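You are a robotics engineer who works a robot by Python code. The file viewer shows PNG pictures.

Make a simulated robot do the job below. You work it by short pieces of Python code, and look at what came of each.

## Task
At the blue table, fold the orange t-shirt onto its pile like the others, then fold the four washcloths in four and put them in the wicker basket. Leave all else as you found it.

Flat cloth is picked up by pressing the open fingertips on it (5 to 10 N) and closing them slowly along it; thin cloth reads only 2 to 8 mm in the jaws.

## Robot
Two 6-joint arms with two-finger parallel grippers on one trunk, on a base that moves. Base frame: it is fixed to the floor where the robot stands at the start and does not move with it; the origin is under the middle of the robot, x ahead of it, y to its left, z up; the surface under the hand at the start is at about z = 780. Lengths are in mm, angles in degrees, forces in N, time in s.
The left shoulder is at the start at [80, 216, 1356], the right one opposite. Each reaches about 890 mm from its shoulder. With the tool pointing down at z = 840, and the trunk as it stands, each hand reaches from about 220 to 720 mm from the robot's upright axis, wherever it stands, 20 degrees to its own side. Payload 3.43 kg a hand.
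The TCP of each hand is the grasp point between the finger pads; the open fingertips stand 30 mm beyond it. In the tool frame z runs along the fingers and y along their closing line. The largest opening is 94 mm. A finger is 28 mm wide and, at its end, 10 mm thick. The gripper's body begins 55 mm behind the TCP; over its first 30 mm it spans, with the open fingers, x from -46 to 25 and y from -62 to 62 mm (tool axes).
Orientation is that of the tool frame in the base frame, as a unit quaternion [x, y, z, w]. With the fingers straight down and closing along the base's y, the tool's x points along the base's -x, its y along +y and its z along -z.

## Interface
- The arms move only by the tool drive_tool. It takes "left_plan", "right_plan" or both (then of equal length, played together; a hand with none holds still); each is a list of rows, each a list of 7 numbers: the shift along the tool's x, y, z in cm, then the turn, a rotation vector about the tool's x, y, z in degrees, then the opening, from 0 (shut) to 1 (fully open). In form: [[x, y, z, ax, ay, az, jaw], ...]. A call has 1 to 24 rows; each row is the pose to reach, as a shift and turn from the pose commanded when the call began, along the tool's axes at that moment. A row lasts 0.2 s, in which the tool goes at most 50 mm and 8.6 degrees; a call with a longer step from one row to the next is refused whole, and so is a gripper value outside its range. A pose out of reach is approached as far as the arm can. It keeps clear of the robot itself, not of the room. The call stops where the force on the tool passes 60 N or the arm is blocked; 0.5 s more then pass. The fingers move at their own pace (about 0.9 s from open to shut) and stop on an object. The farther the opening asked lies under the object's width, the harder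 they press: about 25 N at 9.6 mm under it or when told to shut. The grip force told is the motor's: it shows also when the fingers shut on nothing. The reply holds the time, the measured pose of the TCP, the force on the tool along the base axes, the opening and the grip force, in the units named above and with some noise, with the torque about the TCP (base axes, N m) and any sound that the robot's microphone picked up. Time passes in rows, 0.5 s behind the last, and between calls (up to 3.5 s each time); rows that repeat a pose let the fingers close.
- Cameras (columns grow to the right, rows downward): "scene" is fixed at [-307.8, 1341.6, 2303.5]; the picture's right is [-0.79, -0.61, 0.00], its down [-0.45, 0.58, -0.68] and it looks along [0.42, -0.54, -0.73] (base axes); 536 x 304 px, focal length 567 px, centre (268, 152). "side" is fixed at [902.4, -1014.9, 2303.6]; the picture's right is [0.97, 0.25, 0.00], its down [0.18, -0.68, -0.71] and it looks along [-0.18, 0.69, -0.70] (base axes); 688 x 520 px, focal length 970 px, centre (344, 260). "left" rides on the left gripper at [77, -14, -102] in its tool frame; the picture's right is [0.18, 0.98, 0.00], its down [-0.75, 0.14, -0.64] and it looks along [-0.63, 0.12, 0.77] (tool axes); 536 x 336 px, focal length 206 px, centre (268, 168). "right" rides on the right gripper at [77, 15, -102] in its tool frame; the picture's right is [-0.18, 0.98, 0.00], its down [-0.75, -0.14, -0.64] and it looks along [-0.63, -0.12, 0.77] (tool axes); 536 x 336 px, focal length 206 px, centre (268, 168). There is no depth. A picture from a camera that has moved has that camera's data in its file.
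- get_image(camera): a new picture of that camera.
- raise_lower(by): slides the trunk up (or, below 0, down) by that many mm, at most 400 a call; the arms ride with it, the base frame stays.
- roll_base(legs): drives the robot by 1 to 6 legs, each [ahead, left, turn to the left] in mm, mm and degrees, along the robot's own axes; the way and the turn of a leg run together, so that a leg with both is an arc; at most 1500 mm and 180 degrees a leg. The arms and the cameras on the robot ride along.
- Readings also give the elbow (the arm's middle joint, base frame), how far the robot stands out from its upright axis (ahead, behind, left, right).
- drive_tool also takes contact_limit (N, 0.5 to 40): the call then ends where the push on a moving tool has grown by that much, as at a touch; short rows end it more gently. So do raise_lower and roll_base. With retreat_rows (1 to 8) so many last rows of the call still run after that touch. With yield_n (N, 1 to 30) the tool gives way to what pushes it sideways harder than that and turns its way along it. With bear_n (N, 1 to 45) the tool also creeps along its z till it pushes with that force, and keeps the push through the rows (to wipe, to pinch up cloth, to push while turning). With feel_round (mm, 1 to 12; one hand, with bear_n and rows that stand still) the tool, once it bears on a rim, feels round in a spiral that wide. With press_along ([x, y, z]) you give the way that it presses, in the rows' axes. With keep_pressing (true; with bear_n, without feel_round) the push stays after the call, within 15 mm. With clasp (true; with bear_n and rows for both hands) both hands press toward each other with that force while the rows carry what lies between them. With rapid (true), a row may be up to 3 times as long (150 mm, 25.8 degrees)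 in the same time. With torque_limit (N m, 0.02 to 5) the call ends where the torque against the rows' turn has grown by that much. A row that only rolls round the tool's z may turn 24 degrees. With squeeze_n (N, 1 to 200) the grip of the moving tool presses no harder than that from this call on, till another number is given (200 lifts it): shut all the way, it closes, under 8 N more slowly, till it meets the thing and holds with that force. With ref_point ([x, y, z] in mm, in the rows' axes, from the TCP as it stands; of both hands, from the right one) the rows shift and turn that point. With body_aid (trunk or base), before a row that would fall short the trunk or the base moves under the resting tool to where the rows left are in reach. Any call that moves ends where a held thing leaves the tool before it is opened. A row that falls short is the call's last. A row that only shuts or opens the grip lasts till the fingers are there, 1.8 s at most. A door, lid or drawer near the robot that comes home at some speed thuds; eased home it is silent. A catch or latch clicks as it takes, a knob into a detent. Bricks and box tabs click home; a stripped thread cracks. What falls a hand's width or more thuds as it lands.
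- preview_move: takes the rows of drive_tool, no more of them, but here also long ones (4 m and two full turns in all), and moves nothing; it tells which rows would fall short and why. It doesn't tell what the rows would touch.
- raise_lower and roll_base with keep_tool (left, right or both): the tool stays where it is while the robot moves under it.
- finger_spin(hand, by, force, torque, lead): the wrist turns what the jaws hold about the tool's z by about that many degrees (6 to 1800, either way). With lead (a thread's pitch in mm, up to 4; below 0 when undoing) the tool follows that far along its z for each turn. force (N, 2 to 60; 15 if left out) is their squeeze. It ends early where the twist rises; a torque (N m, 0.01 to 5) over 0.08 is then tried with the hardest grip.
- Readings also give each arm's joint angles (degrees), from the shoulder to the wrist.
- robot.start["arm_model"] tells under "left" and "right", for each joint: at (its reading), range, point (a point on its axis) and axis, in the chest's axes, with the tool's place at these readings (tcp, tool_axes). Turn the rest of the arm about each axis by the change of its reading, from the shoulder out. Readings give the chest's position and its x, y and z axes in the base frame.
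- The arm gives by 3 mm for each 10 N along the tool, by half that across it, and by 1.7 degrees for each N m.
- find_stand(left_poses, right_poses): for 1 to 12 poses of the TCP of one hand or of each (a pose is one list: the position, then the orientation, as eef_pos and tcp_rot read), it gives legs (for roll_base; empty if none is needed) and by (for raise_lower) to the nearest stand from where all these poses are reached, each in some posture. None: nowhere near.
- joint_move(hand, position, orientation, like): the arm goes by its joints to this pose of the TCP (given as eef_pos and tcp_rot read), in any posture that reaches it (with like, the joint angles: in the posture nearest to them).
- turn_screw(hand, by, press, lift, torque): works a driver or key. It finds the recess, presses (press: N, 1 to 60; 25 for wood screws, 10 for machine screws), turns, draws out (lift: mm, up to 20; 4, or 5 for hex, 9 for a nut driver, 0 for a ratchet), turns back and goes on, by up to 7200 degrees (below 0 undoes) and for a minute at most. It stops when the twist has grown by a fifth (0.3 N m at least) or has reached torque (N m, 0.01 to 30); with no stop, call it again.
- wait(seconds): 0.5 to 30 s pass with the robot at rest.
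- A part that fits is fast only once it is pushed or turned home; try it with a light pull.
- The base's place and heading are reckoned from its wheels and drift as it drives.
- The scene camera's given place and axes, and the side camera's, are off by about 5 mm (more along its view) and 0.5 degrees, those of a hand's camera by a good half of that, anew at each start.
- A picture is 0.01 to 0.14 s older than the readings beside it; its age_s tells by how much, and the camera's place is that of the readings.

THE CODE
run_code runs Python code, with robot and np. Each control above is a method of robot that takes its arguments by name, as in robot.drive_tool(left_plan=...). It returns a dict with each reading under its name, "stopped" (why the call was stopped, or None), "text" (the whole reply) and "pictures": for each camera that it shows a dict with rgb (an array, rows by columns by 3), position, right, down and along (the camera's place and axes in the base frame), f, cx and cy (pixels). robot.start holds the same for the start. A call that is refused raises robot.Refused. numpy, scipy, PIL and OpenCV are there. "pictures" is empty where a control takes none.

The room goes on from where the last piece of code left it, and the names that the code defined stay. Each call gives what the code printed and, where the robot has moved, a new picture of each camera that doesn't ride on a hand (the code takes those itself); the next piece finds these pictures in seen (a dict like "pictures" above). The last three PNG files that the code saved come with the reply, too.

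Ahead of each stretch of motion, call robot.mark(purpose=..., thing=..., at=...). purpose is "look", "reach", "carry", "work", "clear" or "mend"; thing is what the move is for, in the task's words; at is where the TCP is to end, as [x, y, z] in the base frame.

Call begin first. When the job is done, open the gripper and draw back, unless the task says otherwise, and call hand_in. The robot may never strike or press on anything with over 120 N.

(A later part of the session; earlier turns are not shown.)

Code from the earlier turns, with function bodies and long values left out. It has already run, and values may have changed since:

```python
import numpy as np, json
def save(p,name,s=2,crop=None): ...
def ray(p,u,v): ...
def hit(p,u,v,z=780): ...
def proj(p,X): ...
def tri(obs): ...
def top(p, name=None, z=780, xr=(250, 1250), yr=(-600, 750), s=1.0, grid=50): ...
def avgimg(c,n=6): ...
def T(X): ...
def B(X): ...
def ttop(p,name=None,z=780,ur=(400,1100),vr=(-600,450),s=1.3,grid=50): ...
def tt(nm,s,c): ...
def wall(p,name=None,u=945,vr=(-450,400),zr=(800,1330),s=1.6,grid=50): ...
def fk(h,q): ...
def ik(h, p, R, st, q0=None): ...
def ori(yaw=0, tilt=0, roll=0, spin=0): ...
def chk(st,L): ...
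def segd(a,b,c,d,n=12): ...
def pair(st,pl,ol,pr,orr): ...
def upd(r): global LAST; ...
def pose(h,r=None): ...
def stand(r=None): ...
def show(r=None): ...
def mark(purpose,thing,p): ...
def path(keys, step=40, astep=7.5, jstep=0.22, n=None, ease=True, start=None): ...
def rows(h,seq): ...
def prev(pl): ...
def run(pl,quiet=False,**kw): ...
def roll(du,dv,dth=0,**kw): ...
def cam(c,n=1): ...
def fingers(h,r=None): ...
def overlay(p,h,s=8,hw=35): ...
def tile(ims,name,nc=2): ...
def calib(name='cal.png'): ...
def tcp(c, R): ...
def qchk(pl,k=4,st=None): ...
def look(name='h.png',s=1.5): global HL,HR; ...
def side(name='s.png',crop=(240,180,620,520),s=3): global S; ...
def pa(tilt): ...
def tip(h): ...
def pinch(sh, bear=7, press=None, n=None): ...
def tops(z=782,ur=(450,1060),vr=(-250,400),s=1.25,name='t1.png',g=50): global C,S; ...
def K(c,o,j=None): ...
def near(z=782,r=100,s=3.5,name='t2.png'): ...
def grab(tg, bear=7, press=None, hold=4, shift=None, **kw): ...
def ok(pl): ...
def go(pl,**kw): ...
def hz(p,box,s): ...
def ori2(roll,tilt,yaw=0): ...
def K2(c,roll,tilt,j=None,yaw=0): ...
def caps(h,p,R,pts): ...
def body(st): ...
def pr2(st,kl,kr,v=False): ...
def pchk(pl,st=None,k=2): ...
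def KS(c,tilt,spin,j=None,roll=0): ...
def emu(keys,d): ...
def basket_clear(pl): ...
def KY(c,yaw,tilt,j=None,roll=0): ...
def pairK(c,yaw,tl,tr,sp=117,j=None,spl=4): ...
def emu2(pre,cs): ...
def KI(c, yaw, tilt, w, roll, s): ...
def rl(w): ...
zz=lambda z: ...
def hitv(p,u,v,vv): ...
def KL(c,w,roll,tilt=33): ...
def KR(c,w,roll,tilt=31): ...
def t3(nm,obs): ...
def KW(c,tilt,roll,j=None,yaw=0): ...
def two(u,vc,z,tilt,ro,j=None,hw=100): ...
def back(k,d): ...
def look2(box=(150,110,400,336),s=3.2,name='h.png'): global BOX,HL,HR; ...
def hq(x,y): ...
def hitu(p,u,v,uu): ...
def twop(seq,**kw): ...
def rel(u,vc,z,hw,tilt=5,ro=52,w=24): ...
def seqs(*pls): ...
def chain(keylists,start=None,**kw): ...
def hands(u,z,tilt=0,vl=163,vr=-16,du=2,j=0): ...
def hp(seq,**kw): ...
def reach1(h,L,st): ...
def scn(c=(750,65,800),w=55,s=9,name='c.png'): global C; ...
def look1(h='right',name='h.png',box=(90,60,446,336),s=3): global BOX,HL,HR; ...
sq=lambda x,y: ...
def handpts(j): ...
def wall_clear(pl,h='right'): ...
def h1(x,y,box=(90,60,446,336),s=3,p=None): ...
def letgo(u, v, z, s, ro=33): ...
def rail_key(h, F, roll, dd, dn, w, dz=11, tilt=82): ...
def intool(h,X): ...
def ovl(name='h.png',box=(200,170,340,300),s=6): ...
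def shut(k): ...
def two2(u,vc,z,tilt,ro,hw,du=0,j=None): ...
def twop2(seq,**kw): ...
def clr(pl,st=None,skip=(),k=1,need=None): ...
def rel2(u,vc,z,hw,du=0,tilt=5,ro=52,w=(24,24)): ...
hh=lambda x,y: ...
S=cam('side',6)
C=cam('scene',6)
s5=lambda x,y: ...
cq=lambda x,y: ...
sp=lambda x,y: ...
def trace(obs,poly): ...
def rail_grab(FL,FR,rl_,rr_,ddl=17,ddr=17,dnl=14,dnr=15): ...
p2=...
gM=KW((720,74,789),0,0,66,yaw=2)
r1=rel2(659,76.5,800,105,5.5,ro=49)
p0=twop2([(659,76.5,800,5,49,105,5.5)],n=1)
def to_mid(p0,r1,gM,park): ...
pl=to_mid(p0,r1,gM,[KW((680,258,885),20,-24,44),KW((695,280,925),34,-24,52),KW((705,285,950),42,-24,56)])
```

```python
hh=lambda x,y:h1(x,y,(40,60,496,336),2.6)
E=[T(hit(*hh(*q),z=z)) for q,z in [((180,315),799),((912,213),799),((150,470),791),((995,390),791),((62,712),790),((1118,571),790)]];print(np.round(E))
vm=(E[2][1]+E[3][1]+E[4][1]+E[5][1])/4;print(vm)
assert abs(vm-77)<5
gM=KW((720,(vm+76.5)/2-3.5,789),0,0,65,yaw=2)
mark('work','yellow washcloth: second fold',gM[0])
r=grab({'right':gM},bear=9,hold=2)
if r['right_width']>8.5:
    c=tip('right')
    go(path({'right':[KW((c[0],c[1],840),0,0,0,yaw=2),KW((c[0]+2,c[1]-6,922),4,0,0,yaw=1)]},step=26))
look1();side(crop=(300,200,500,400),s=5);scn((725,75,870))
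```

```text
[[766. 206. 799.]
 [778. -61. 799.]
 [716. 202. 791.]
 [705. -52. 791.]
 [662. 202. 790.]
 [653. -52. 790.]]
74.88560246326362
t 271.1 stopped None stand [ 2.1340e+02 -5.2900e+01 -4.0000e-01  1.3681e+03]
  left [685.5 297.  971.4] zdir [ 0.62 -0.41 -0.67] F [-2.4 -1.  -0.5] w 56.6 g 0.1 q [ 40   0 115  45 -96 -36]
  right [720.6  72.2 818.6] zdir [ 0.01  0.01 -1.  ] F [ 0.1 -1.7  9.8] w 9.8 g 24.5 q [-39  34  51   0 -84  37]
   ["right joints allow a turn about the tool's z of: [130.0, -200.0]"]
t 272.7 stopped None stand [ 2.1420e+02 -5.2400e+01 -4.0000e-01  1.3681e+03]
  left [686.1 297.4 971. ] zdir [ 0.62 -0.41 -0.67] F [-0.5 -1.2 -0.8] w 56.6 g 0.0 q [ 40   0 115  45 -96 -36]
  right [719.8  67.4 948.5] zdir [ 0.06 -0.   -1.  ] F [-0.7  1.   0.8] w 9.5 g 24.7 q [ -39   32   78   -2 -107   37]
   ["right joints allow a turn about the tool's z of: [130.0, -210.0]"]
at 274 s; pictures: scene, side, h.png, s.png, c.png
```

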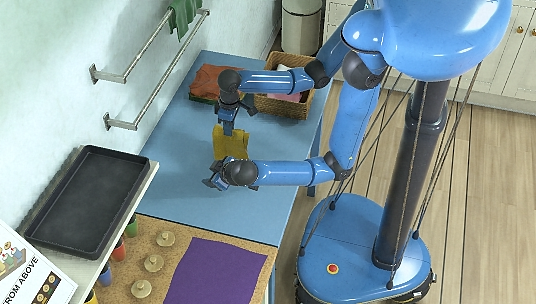

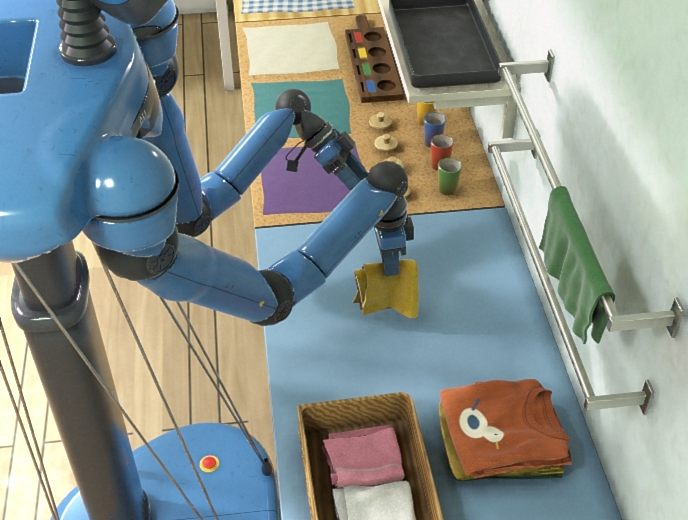

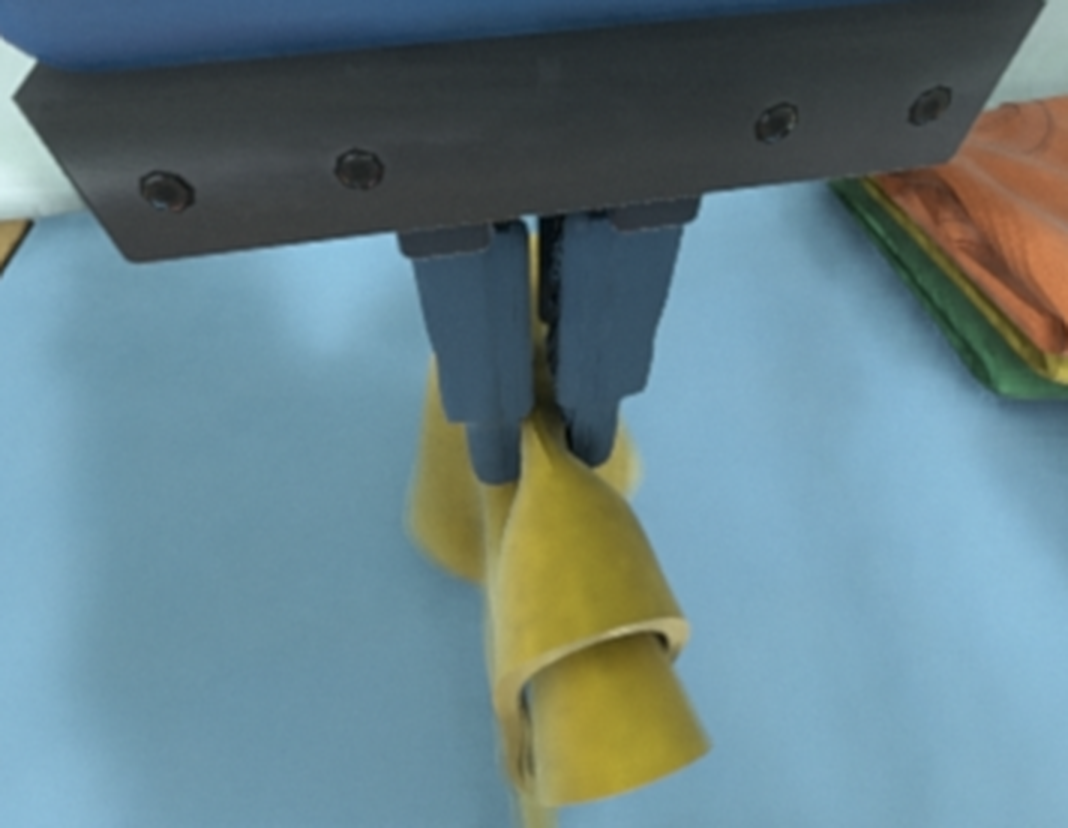

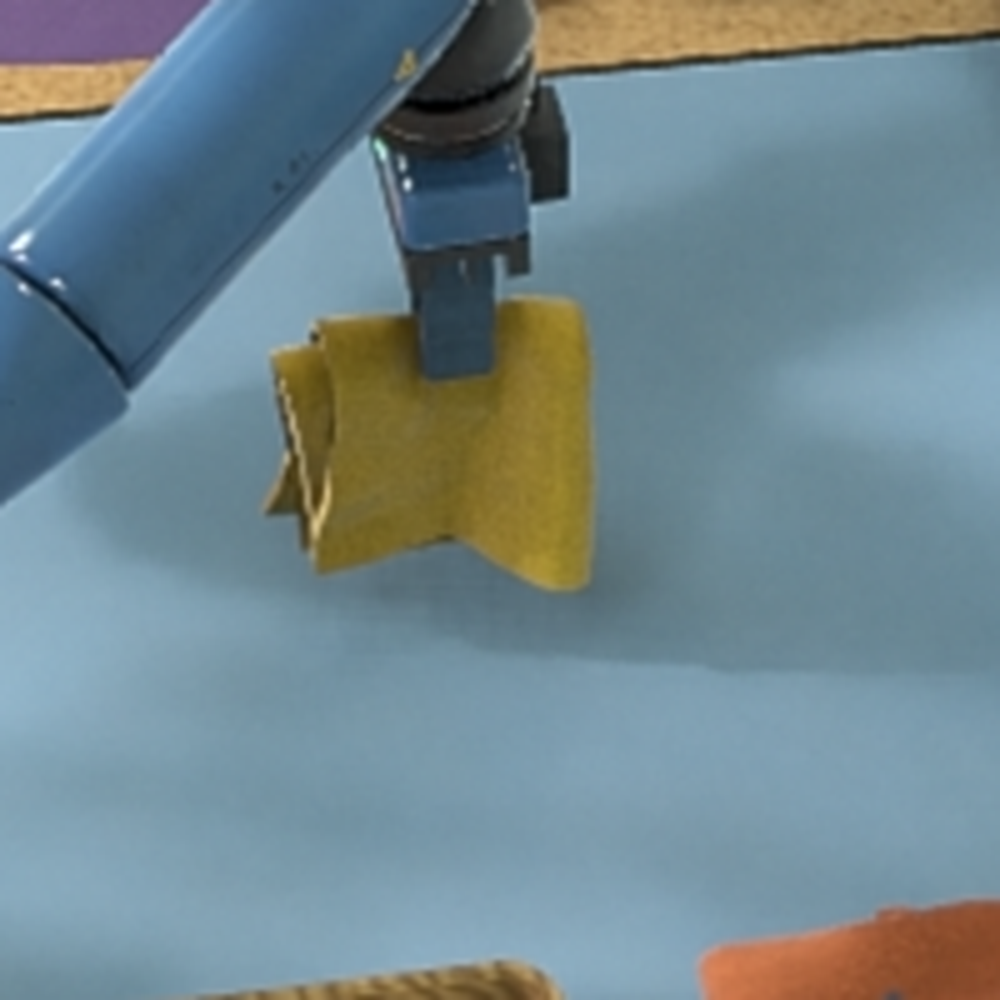

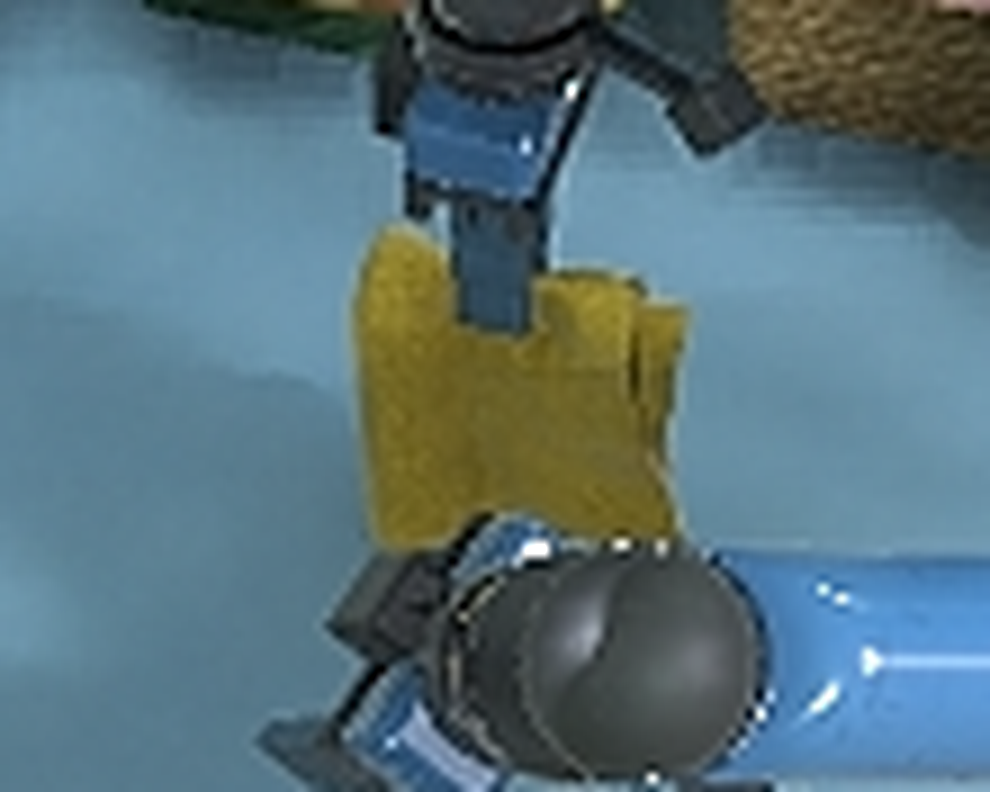

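```python
UB=628
carry=path({'right':[KW(c,t,ro,0) for c,t,ro in [((728,-40,970),16,0),((708,-170,997),25,0),((692,-330,997),26,0),((664,-470,988),22,-6),((UB+6,-545,956),11,-17),((UB,-545,915),3,-30)]]},step=44)
inn=path({'right':[KW(c,t,ro,0) for c,t,ro in [((UB,-492,901),2,-38),((UB,-440,888),1,-42),((UB,-398,866),0,-45),((UB,-373,848),0,-45),((UB,-369,838),0,-45)]]},step=24,start={'right':carry['right'][-1]})
pl=seqs(carry,inn)
print(wall_clear(pl));clr(pl,skip=('basket',),need=10,k=2);ok(pl)
assert min(wall_clear(pl))>=10
mark('carry','yellow washcloth into the wicker basket',pl['right'][-1][0])
r=go(carry)
if not r['stopped']: go(inn)
look1();scn((620,-400,830),w=50,s=10);side(crop=(285,375,470,520),s=5)
```

```text
[226, 205, 182, 159, 139, 126, 119, 119, 120, 121, 122, 122, 118, 110, 97, 88, 76, 64, 50, 38, 27, 20, 23, 34, 46, 37, 34, 34, 31]
right qmin [ -38.   -3.   88.  -46. -112.  -37.    0.] qmax [ 35.  28. 133.   8. -97.  35.   0.]
{('right', 'table'): (48, 28)}
t 278.4 stopped None stand [ 2.1420e+02 -5.2400e+01 -4.0000e-01  1.3681e+03]
  left [686.1 297.4 970.9] zdir [ 0.61 -0.41 -0.67] F [-1.2 -0.5 -0.7] w 56.6 g 0.0 q [ 40   0 115  45 -95 -36]
  right [ 626.6 -530.4  939.9] zdir [ 0.05 -0.5  -0.87] F [-0.8  1.1  0.7] w 9.5 g 25.3 q [ 26   4 113 -26 -99 -34]
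   ["right joints allow a turn about the tool's z of: [200.0, -130.0]"]
t 281.1 stopped None stand [ 2.1440e+02 -5.2400e+01 -4.0000e-01  1.3681e+03]
  left [686.2 297.4 970.9] zdir [ 0.61 -0.41 -0.67] F [-0.9 -0.5 -0.6] w 56.6 g 0.0 q [ 40   0 115  45 -95 -36]
  right [ 629.4 -347.3  859.1] zdir [-0.   -0.7  -0.71] F [-2.1  1.7  2. ] w 9.5 g 25.3 q [ -11   -2   99  -45 -102    3]
   ["right joints allow a turn about the tool's z of: [160.0, -170.0]"]
at 281 s; pictures: scene, side, h.png, c.png, s.png
```

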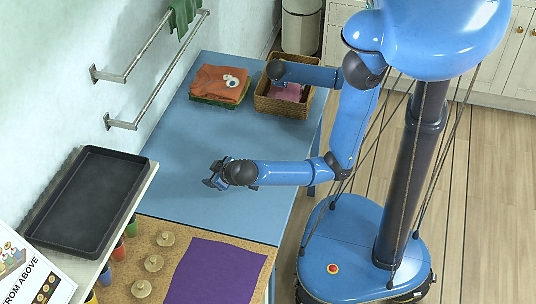

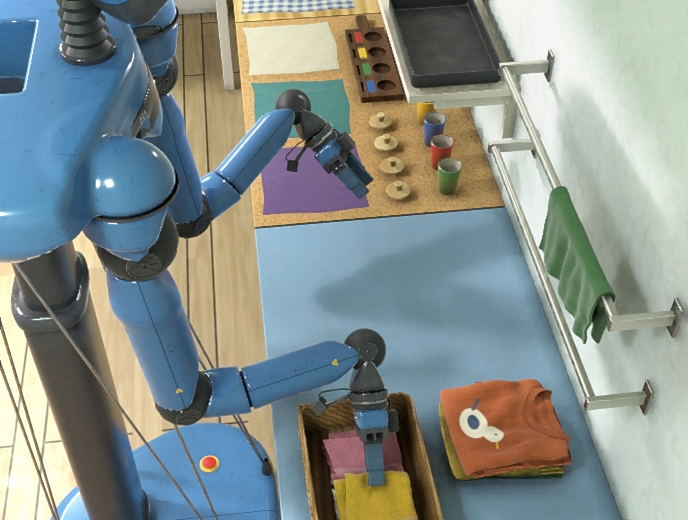

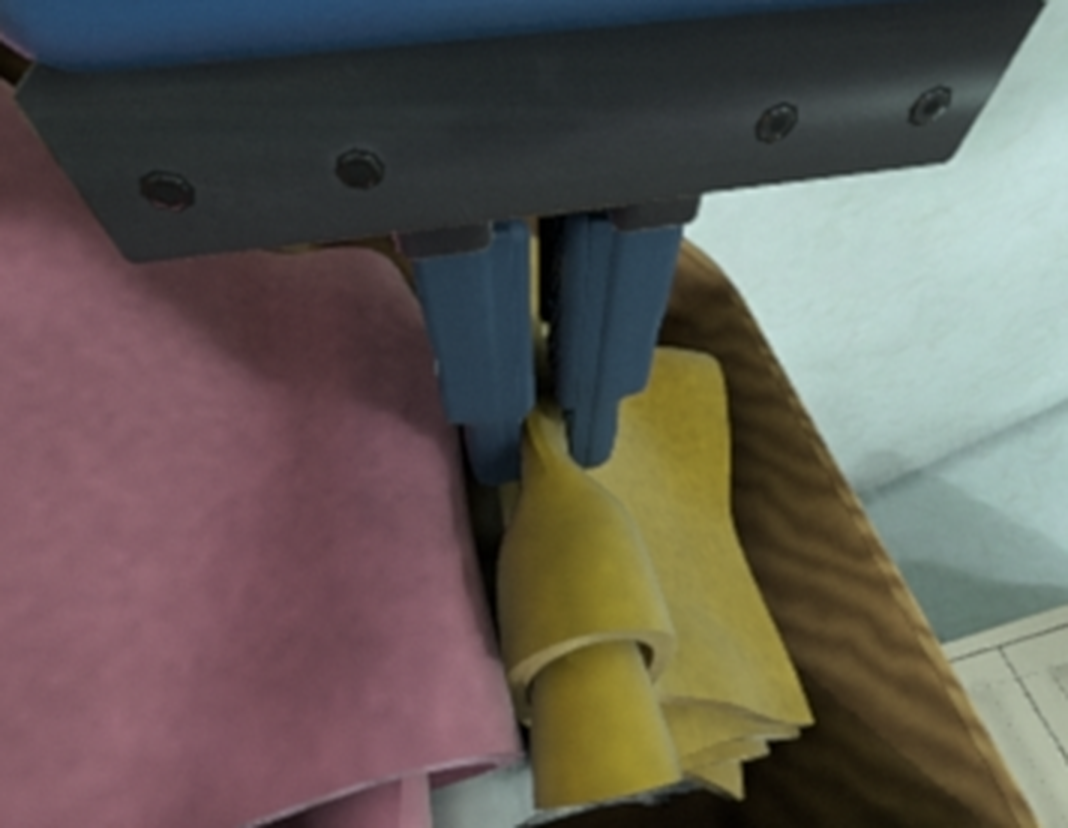

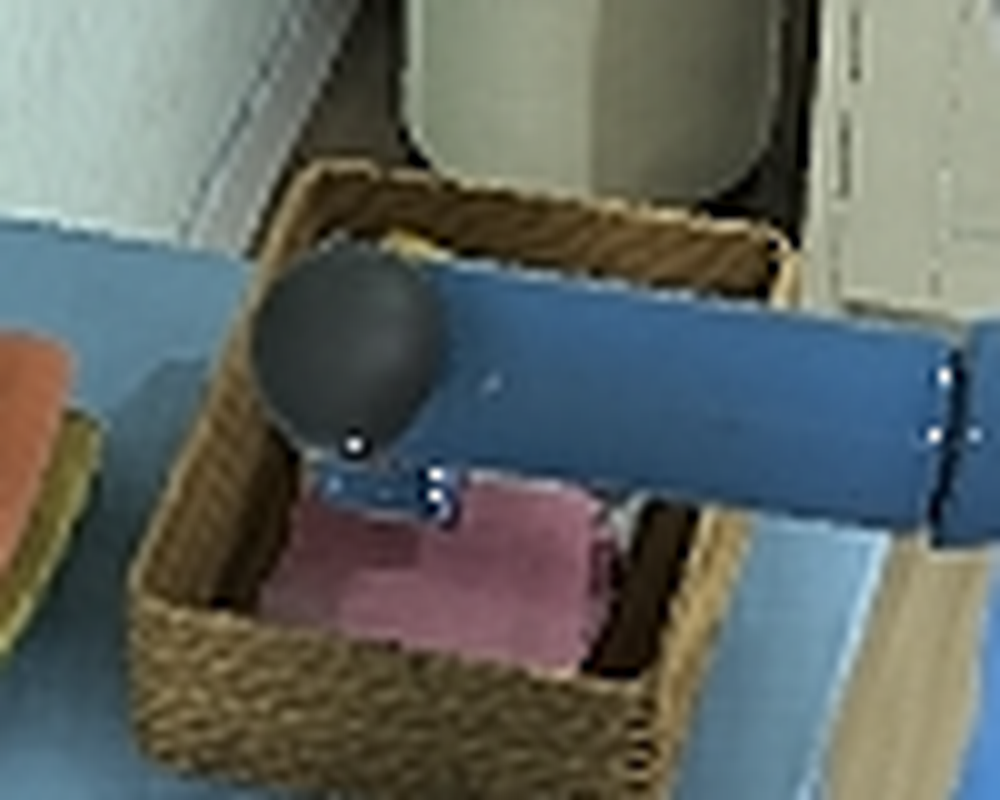

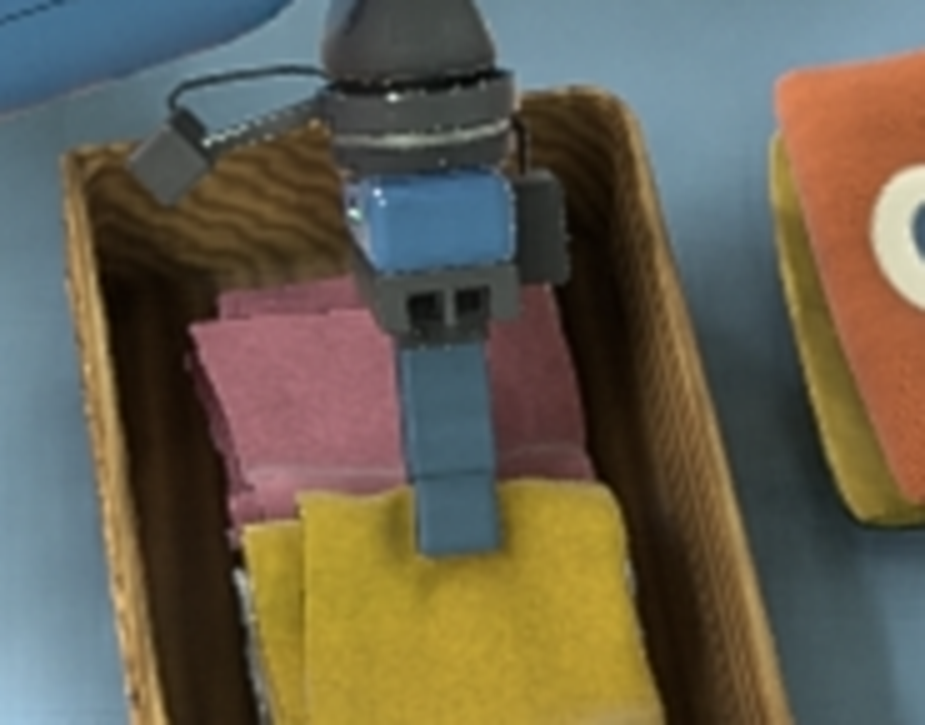

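```python
u,v,z=UB,-369,838
ks=[KW((u,v+7,z+11),0,-43,34),KW((u,v+30,z+19),1,-32,36),KW((u+4,v+44,z+42),6,-18,44),KW((u+16,v+48,z+76),14,-6,52)]
pl=chain([{'right':ks[:1],'kw':dict(jstep=0.12,ease=False)},{'right':ks[1:],'kw':dict(step=24)}])
print(wall_clear(pl));assert min(wall_clear(pl))>=10
mark('clear','yellow washcloth',ks[-1][0])
go(pl)
look1(box=(20,60,536,336),s=2.4);scn((620,-380,830),w=50,s=10);side(crop=(285,375,470,520),s=5)
```

```text
[31, 30, 31, 32, 34, 36, 46, 61, 59, 60, 64]
t 283.9 stopped None stand [ 2.1440e+02 -5.2300e+01 -4.0000e-01  1.3681e+03]
  left [686.3 297.5 970.8] zdir [ 0.61 -0.41 -0.67] F [-0.8 -0.6 -0.7] w 56.6 g 0.1 q [ 40   0 115  45 -96 -36]
  right [ 636.4 -317.8  942.9] zdir [ 0.24 -0.11 -0.96] F [-2.1 -0.1  2.6] w 52.6 g 0.1 q [   5   -5  127   -5 -108   -7]
   ["right joints allow a turn about the tool's z of: [170.0, -160.0]"]
at 284 s; pictures: scene, side, h.png, c.png, s.png
```

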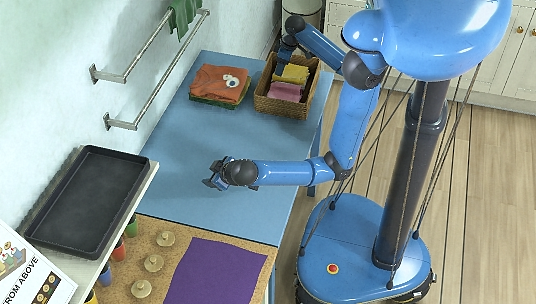

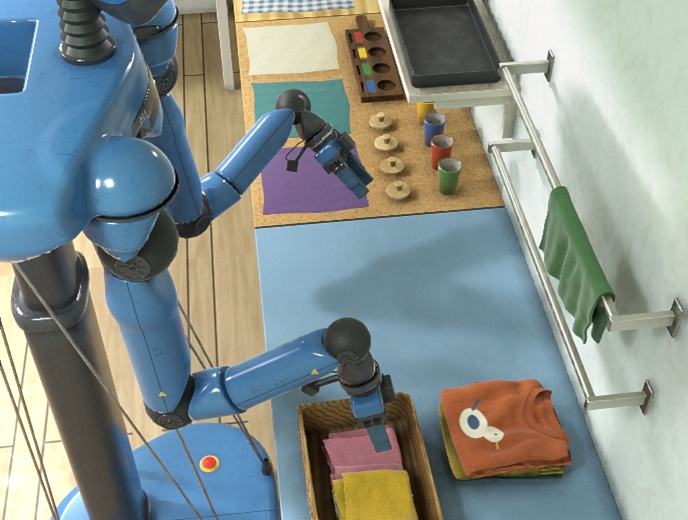

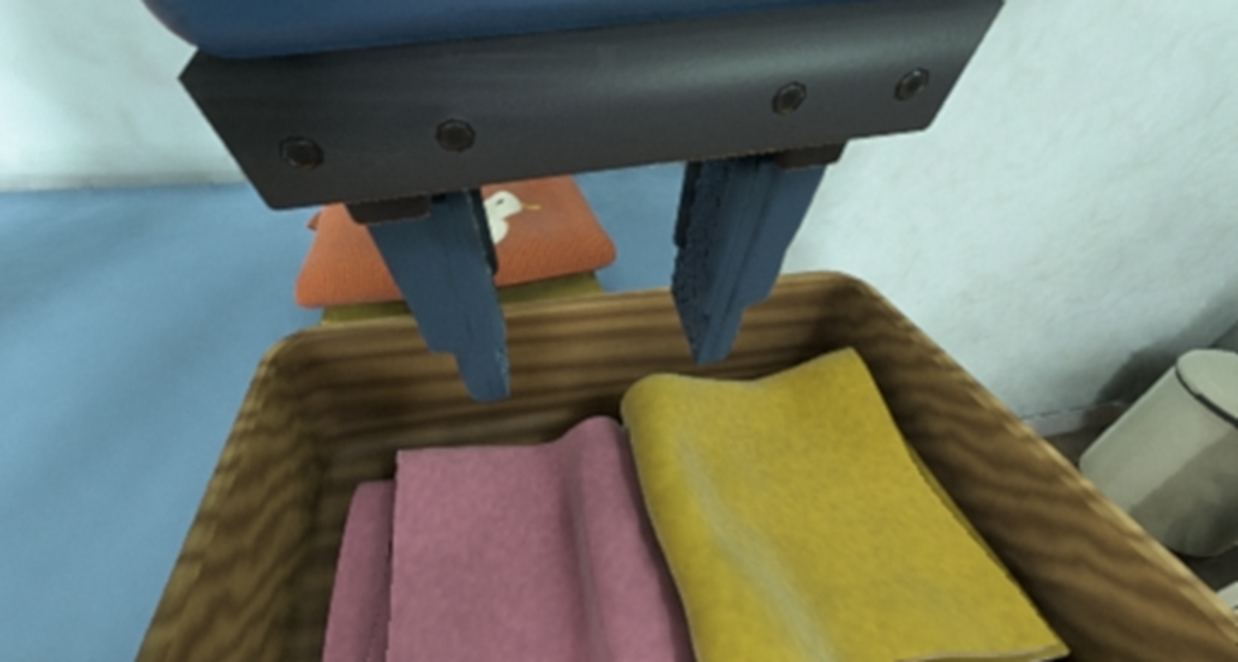

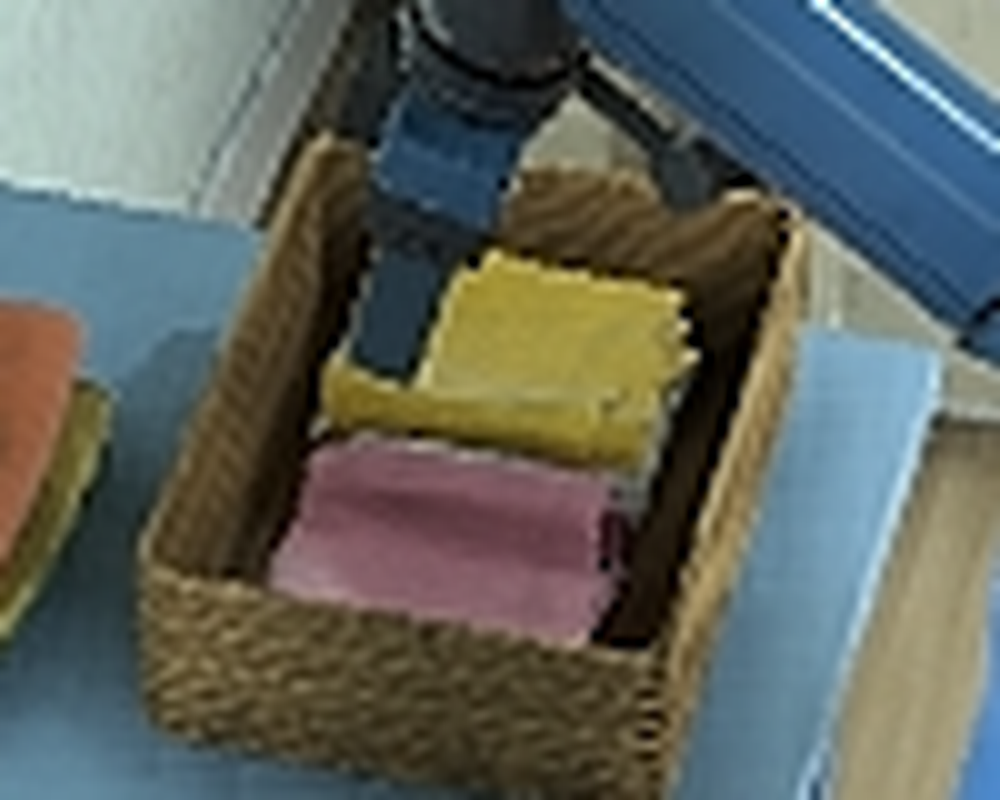

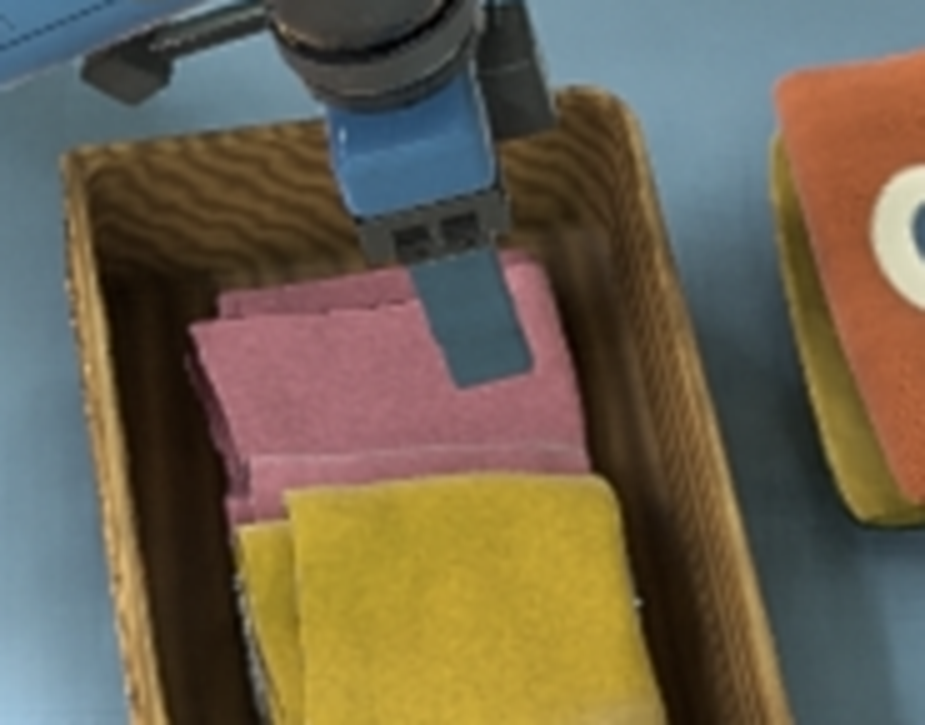

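```python
FL=(950,-99,1135);FR=(961,-338,1135)
pL=rail_key('left',FL,50,-36,16,56);pR=rail_key('right',FR,52,-38,16,56)
pl=path({'left':[KW((760,200,1010),52,-30,56),KW((825,80,1090),67,-40,56),KW((882,-20,1137),78,-47,56),pL],
         'right':[KW((705,-335,985),36,10,56),KW((795,-358,1078),58,30,56),KW((878,-372,1136),76,46,56),pR]},step=42)
clr(pl,need=15)
mark('reach','green washcloth: lower corners',pR[0])
go(pl)
look2(box=(120,60,430,336),s=2.6);side(crop=(490,170,660,400),s=4.5);scn((950,-220,1170),w=45,s=10)
```

```text
left qmin [ -7.   1.  95.  46. -94. -42.   0.] qmax [ 38.  24. 119.  58. -53. -28.   0.]
right qmin [   8.   -5.   70.   -0. -105.  -64.    0.] qmax [ 33.  38. 131.  83. -84.  -8.   0.]
{('left', 'rail1'): (54, 12), ('left', 'rail2'): (58, 13), ('right', 'basket'): (48, 0), ('right', 'rail1'): (52, 12), ('right', 'rail2'): (61, 13)}
arms 265 body 108
t 287.8 stopped None stand [ 2.1510e+02 -5.2700e+01 -4.0000e-01  1.3681e+03]
  left [ 900.2  -56.  1151.4] zdir [ 0.64 -0.77 -0.09] F [-2.8 -1.9 -0.1] w 56.6 g 0.1 q [ -7  24  94  58 -53 -42]
  right [ 910.5 -384.4 1152.6] zdir [ 0.61  0.79 -0.09] F [-1.2 -3.  -0.9] w 55.7 g 0.1 q [ 29  38  71  83 -84 -64]
   ["left joints allow a turn about the tool's z of: [130.0, -210.0]", "right joints allow a turn about the tool's z of: [230.0, -100.0]"]
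at 288 s; pictures: scene, side, h.png, s.png, c.png
```

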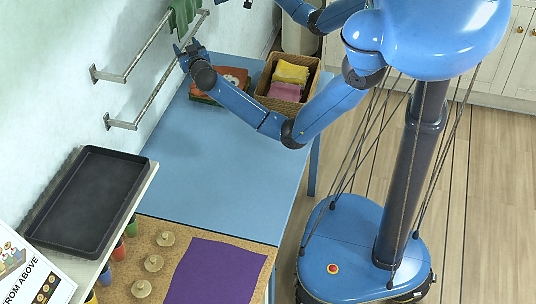

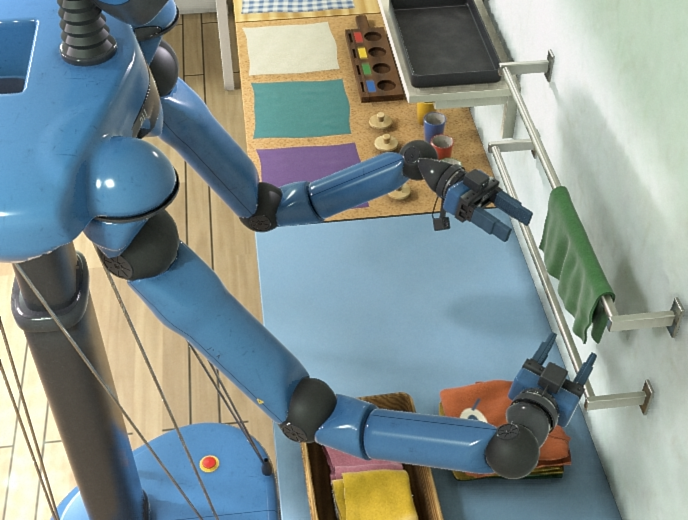

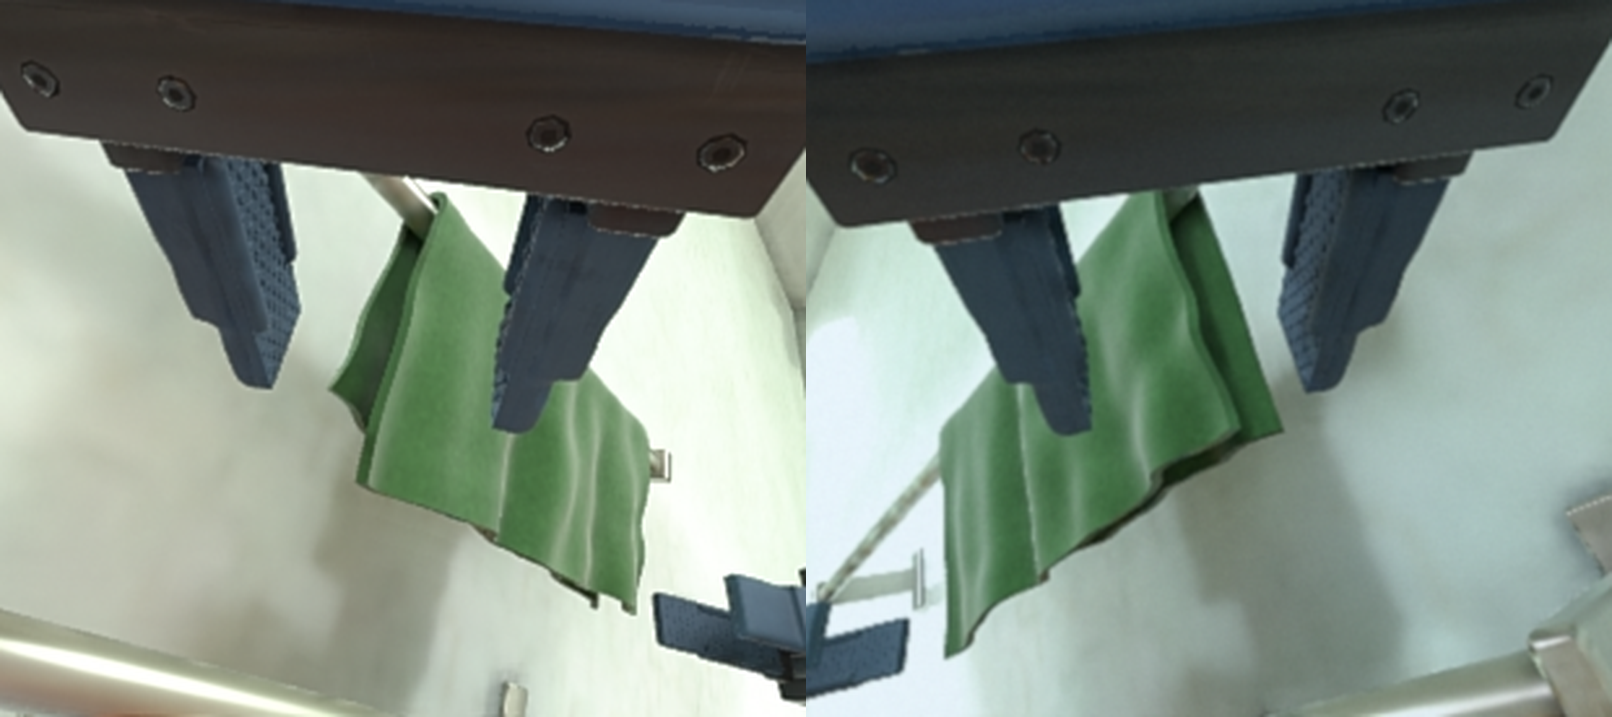

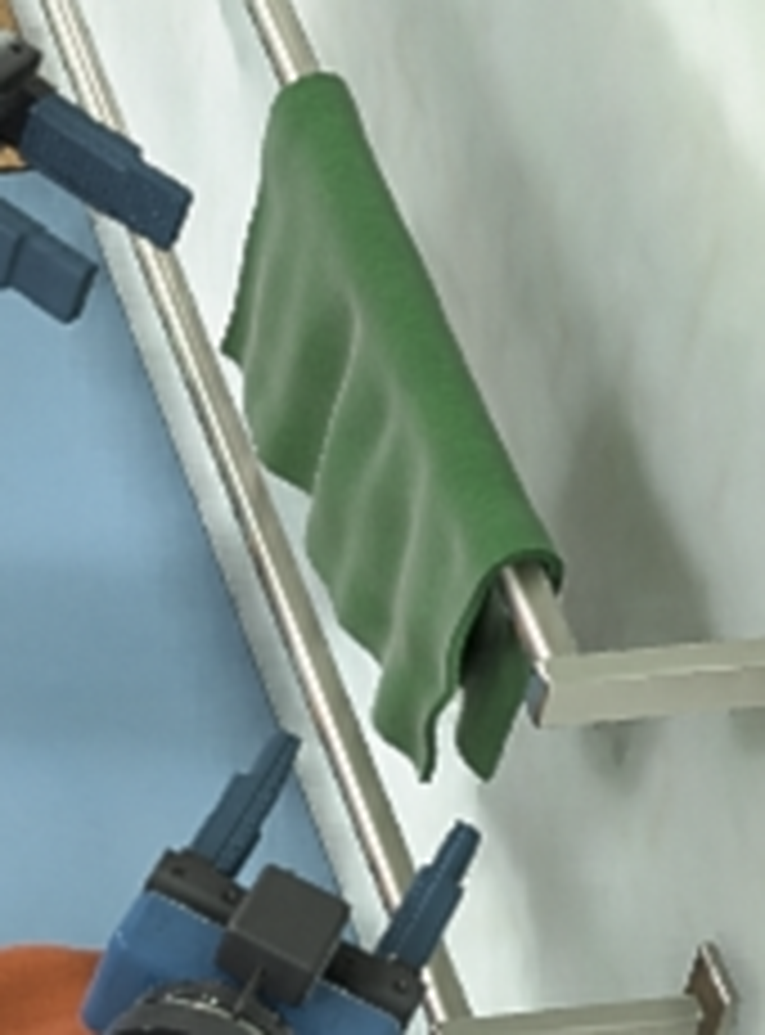

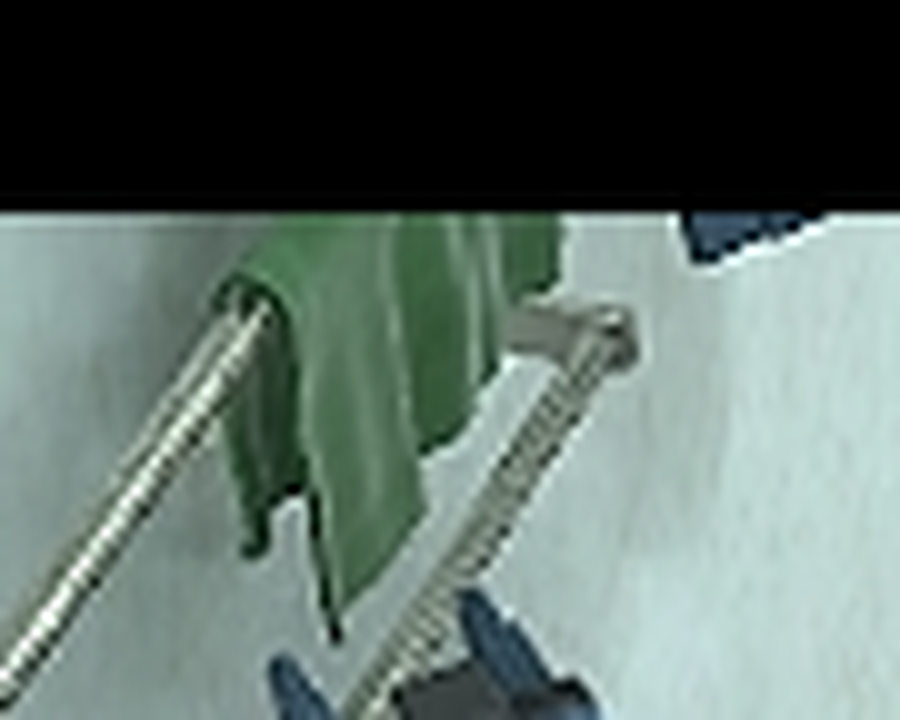

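```python
cP=proj(C,B(np.array([[950,-220,1170.]])))[0];cq=lambda x,y:(C,int(cP[0]-45)+x/10,int(cP[1]-36)+y/10)
sp=lambda x,y:(S,490+x/4.5,170+y/4.5)
FL=t3('front BL',[hq(357,482),hq(946,657),cq(337,644),sp(222,352)])
FR=t3('front BR',[hq(1239,430),hq(635,613),sp(426,781)])
t3('back BL',[hq(329,389),cq(250,557)])
t3('back BR',[hq(1283,432),sp(487,781),hq(597,607)])
print(trace([hq(*q) for q in [(357,482),(372,490),(420,507),(470,524)]],[cq(*q) for q in [(337,646),(345,608),(390,565),(424,520)]]))
print(trace([hq(*q) for q in [(1239,430),(1222,441),(1200,450),(1175,461),(1152,476)]],[sp(*q) for q in [(428,783),(418,768),(378,738),(374,715)]]))
```

```text
front BL [ 951. -108. 1124.] [[3.3, -0.5], [-0.8, 1.1], [1.1, -0.1], [0.1, -0.3]]
front BR [ 955. -345. 1142.] [[2.7, 3.7], [2.7, -0.4], [-1.2, 1.5]]
back BL [ 979. -105. 1159.] [[2.4, -0.2], [0.6, -0.4]]
back BR [ 977. -346. 1140.] [[1.9, 3.5], [-1.2, 1.1], [2.2, -0.7]]
[([956.0, -115.0, 1128.0], 0.1), ([957.0, -125.0, 1128.0], 0.1), ([952.0, -145.0, 1130.0], 0.1), ([947.0, -171.0, 1133.0], 0.0)]
[([960.0, -343.0, 1140.0], 0.7), ([959.0, -336.0, 1139.0], 0.1), ([955.0, -328.0, 1139.0], 0.3), ([950.0, -321.0, 1139.0], 0.2), ([949.0, -308.0, 1139.0], 0.9)]
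at 288 s; pictures: none, as the robot has not moved
```

```python
FL=(953,-111,1126);FR=(958,-344,1141)
pl=path({'left':[rail_key('left',FL,50,-6,15,52),rail_key('left',FL,50,17,14,48)],'right':[rail_key('right',FR,55,-8,9.5,48,10),rail_key('right',FR,56,18,8.5,44,10)]},step=14)
clr(pl,need=12);go(pl)
look2(box=(150,110,400,336),s=3.2);side(crop=(490,170,660,400),s=4.5);ovl('c.png')
```

```text
left qmin [-12.  24.  82.  58. -52. -46.   0.] qmax [ -8.  30.  93.  58. -46. -43.   0.]
right qmin [ 24.  38.  62.  83. -84. -68.   0.] qmax [ 29.  42.  70.  83. -83. -65.   0.]
{('left', 'rail1'): (36, 5), ('left', 'rail2'): (59, 0), ('right', 'wall'): (69, 5), ('right', 'rail1'): (45, 5), ('right', 'rail2'): (45, 3)}
arms 175 body 117
t 290.0 stopped None stand [ 2.1460e+02 -5.2600e+01 -4.0000e-01  1.3681e+03]
  left [ 935.9 -107.  1140.3] zdir [ 0.63 -0.77 -0.09] F [-3.2 -1.4 -1.2] w 47.9 g 0.1 q [-12  30  82  58 -46 -46]
  right [ 940.2 -346.4 1153.6] zdir [ 0.55  0.83 -0.08] F [-1.2 -4.2 -0.1] w 44.0 g 0.1 q [ 25  42  62  83 -83 -68]
   ["left joints allow a turn about the tool's z of: [120.0, -210.0]", "right joints allow a turn about the tool's z of: [240.0, -100.0]"]
at 290 s; pictures: scene, side, h.png, s.png, c.png
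```

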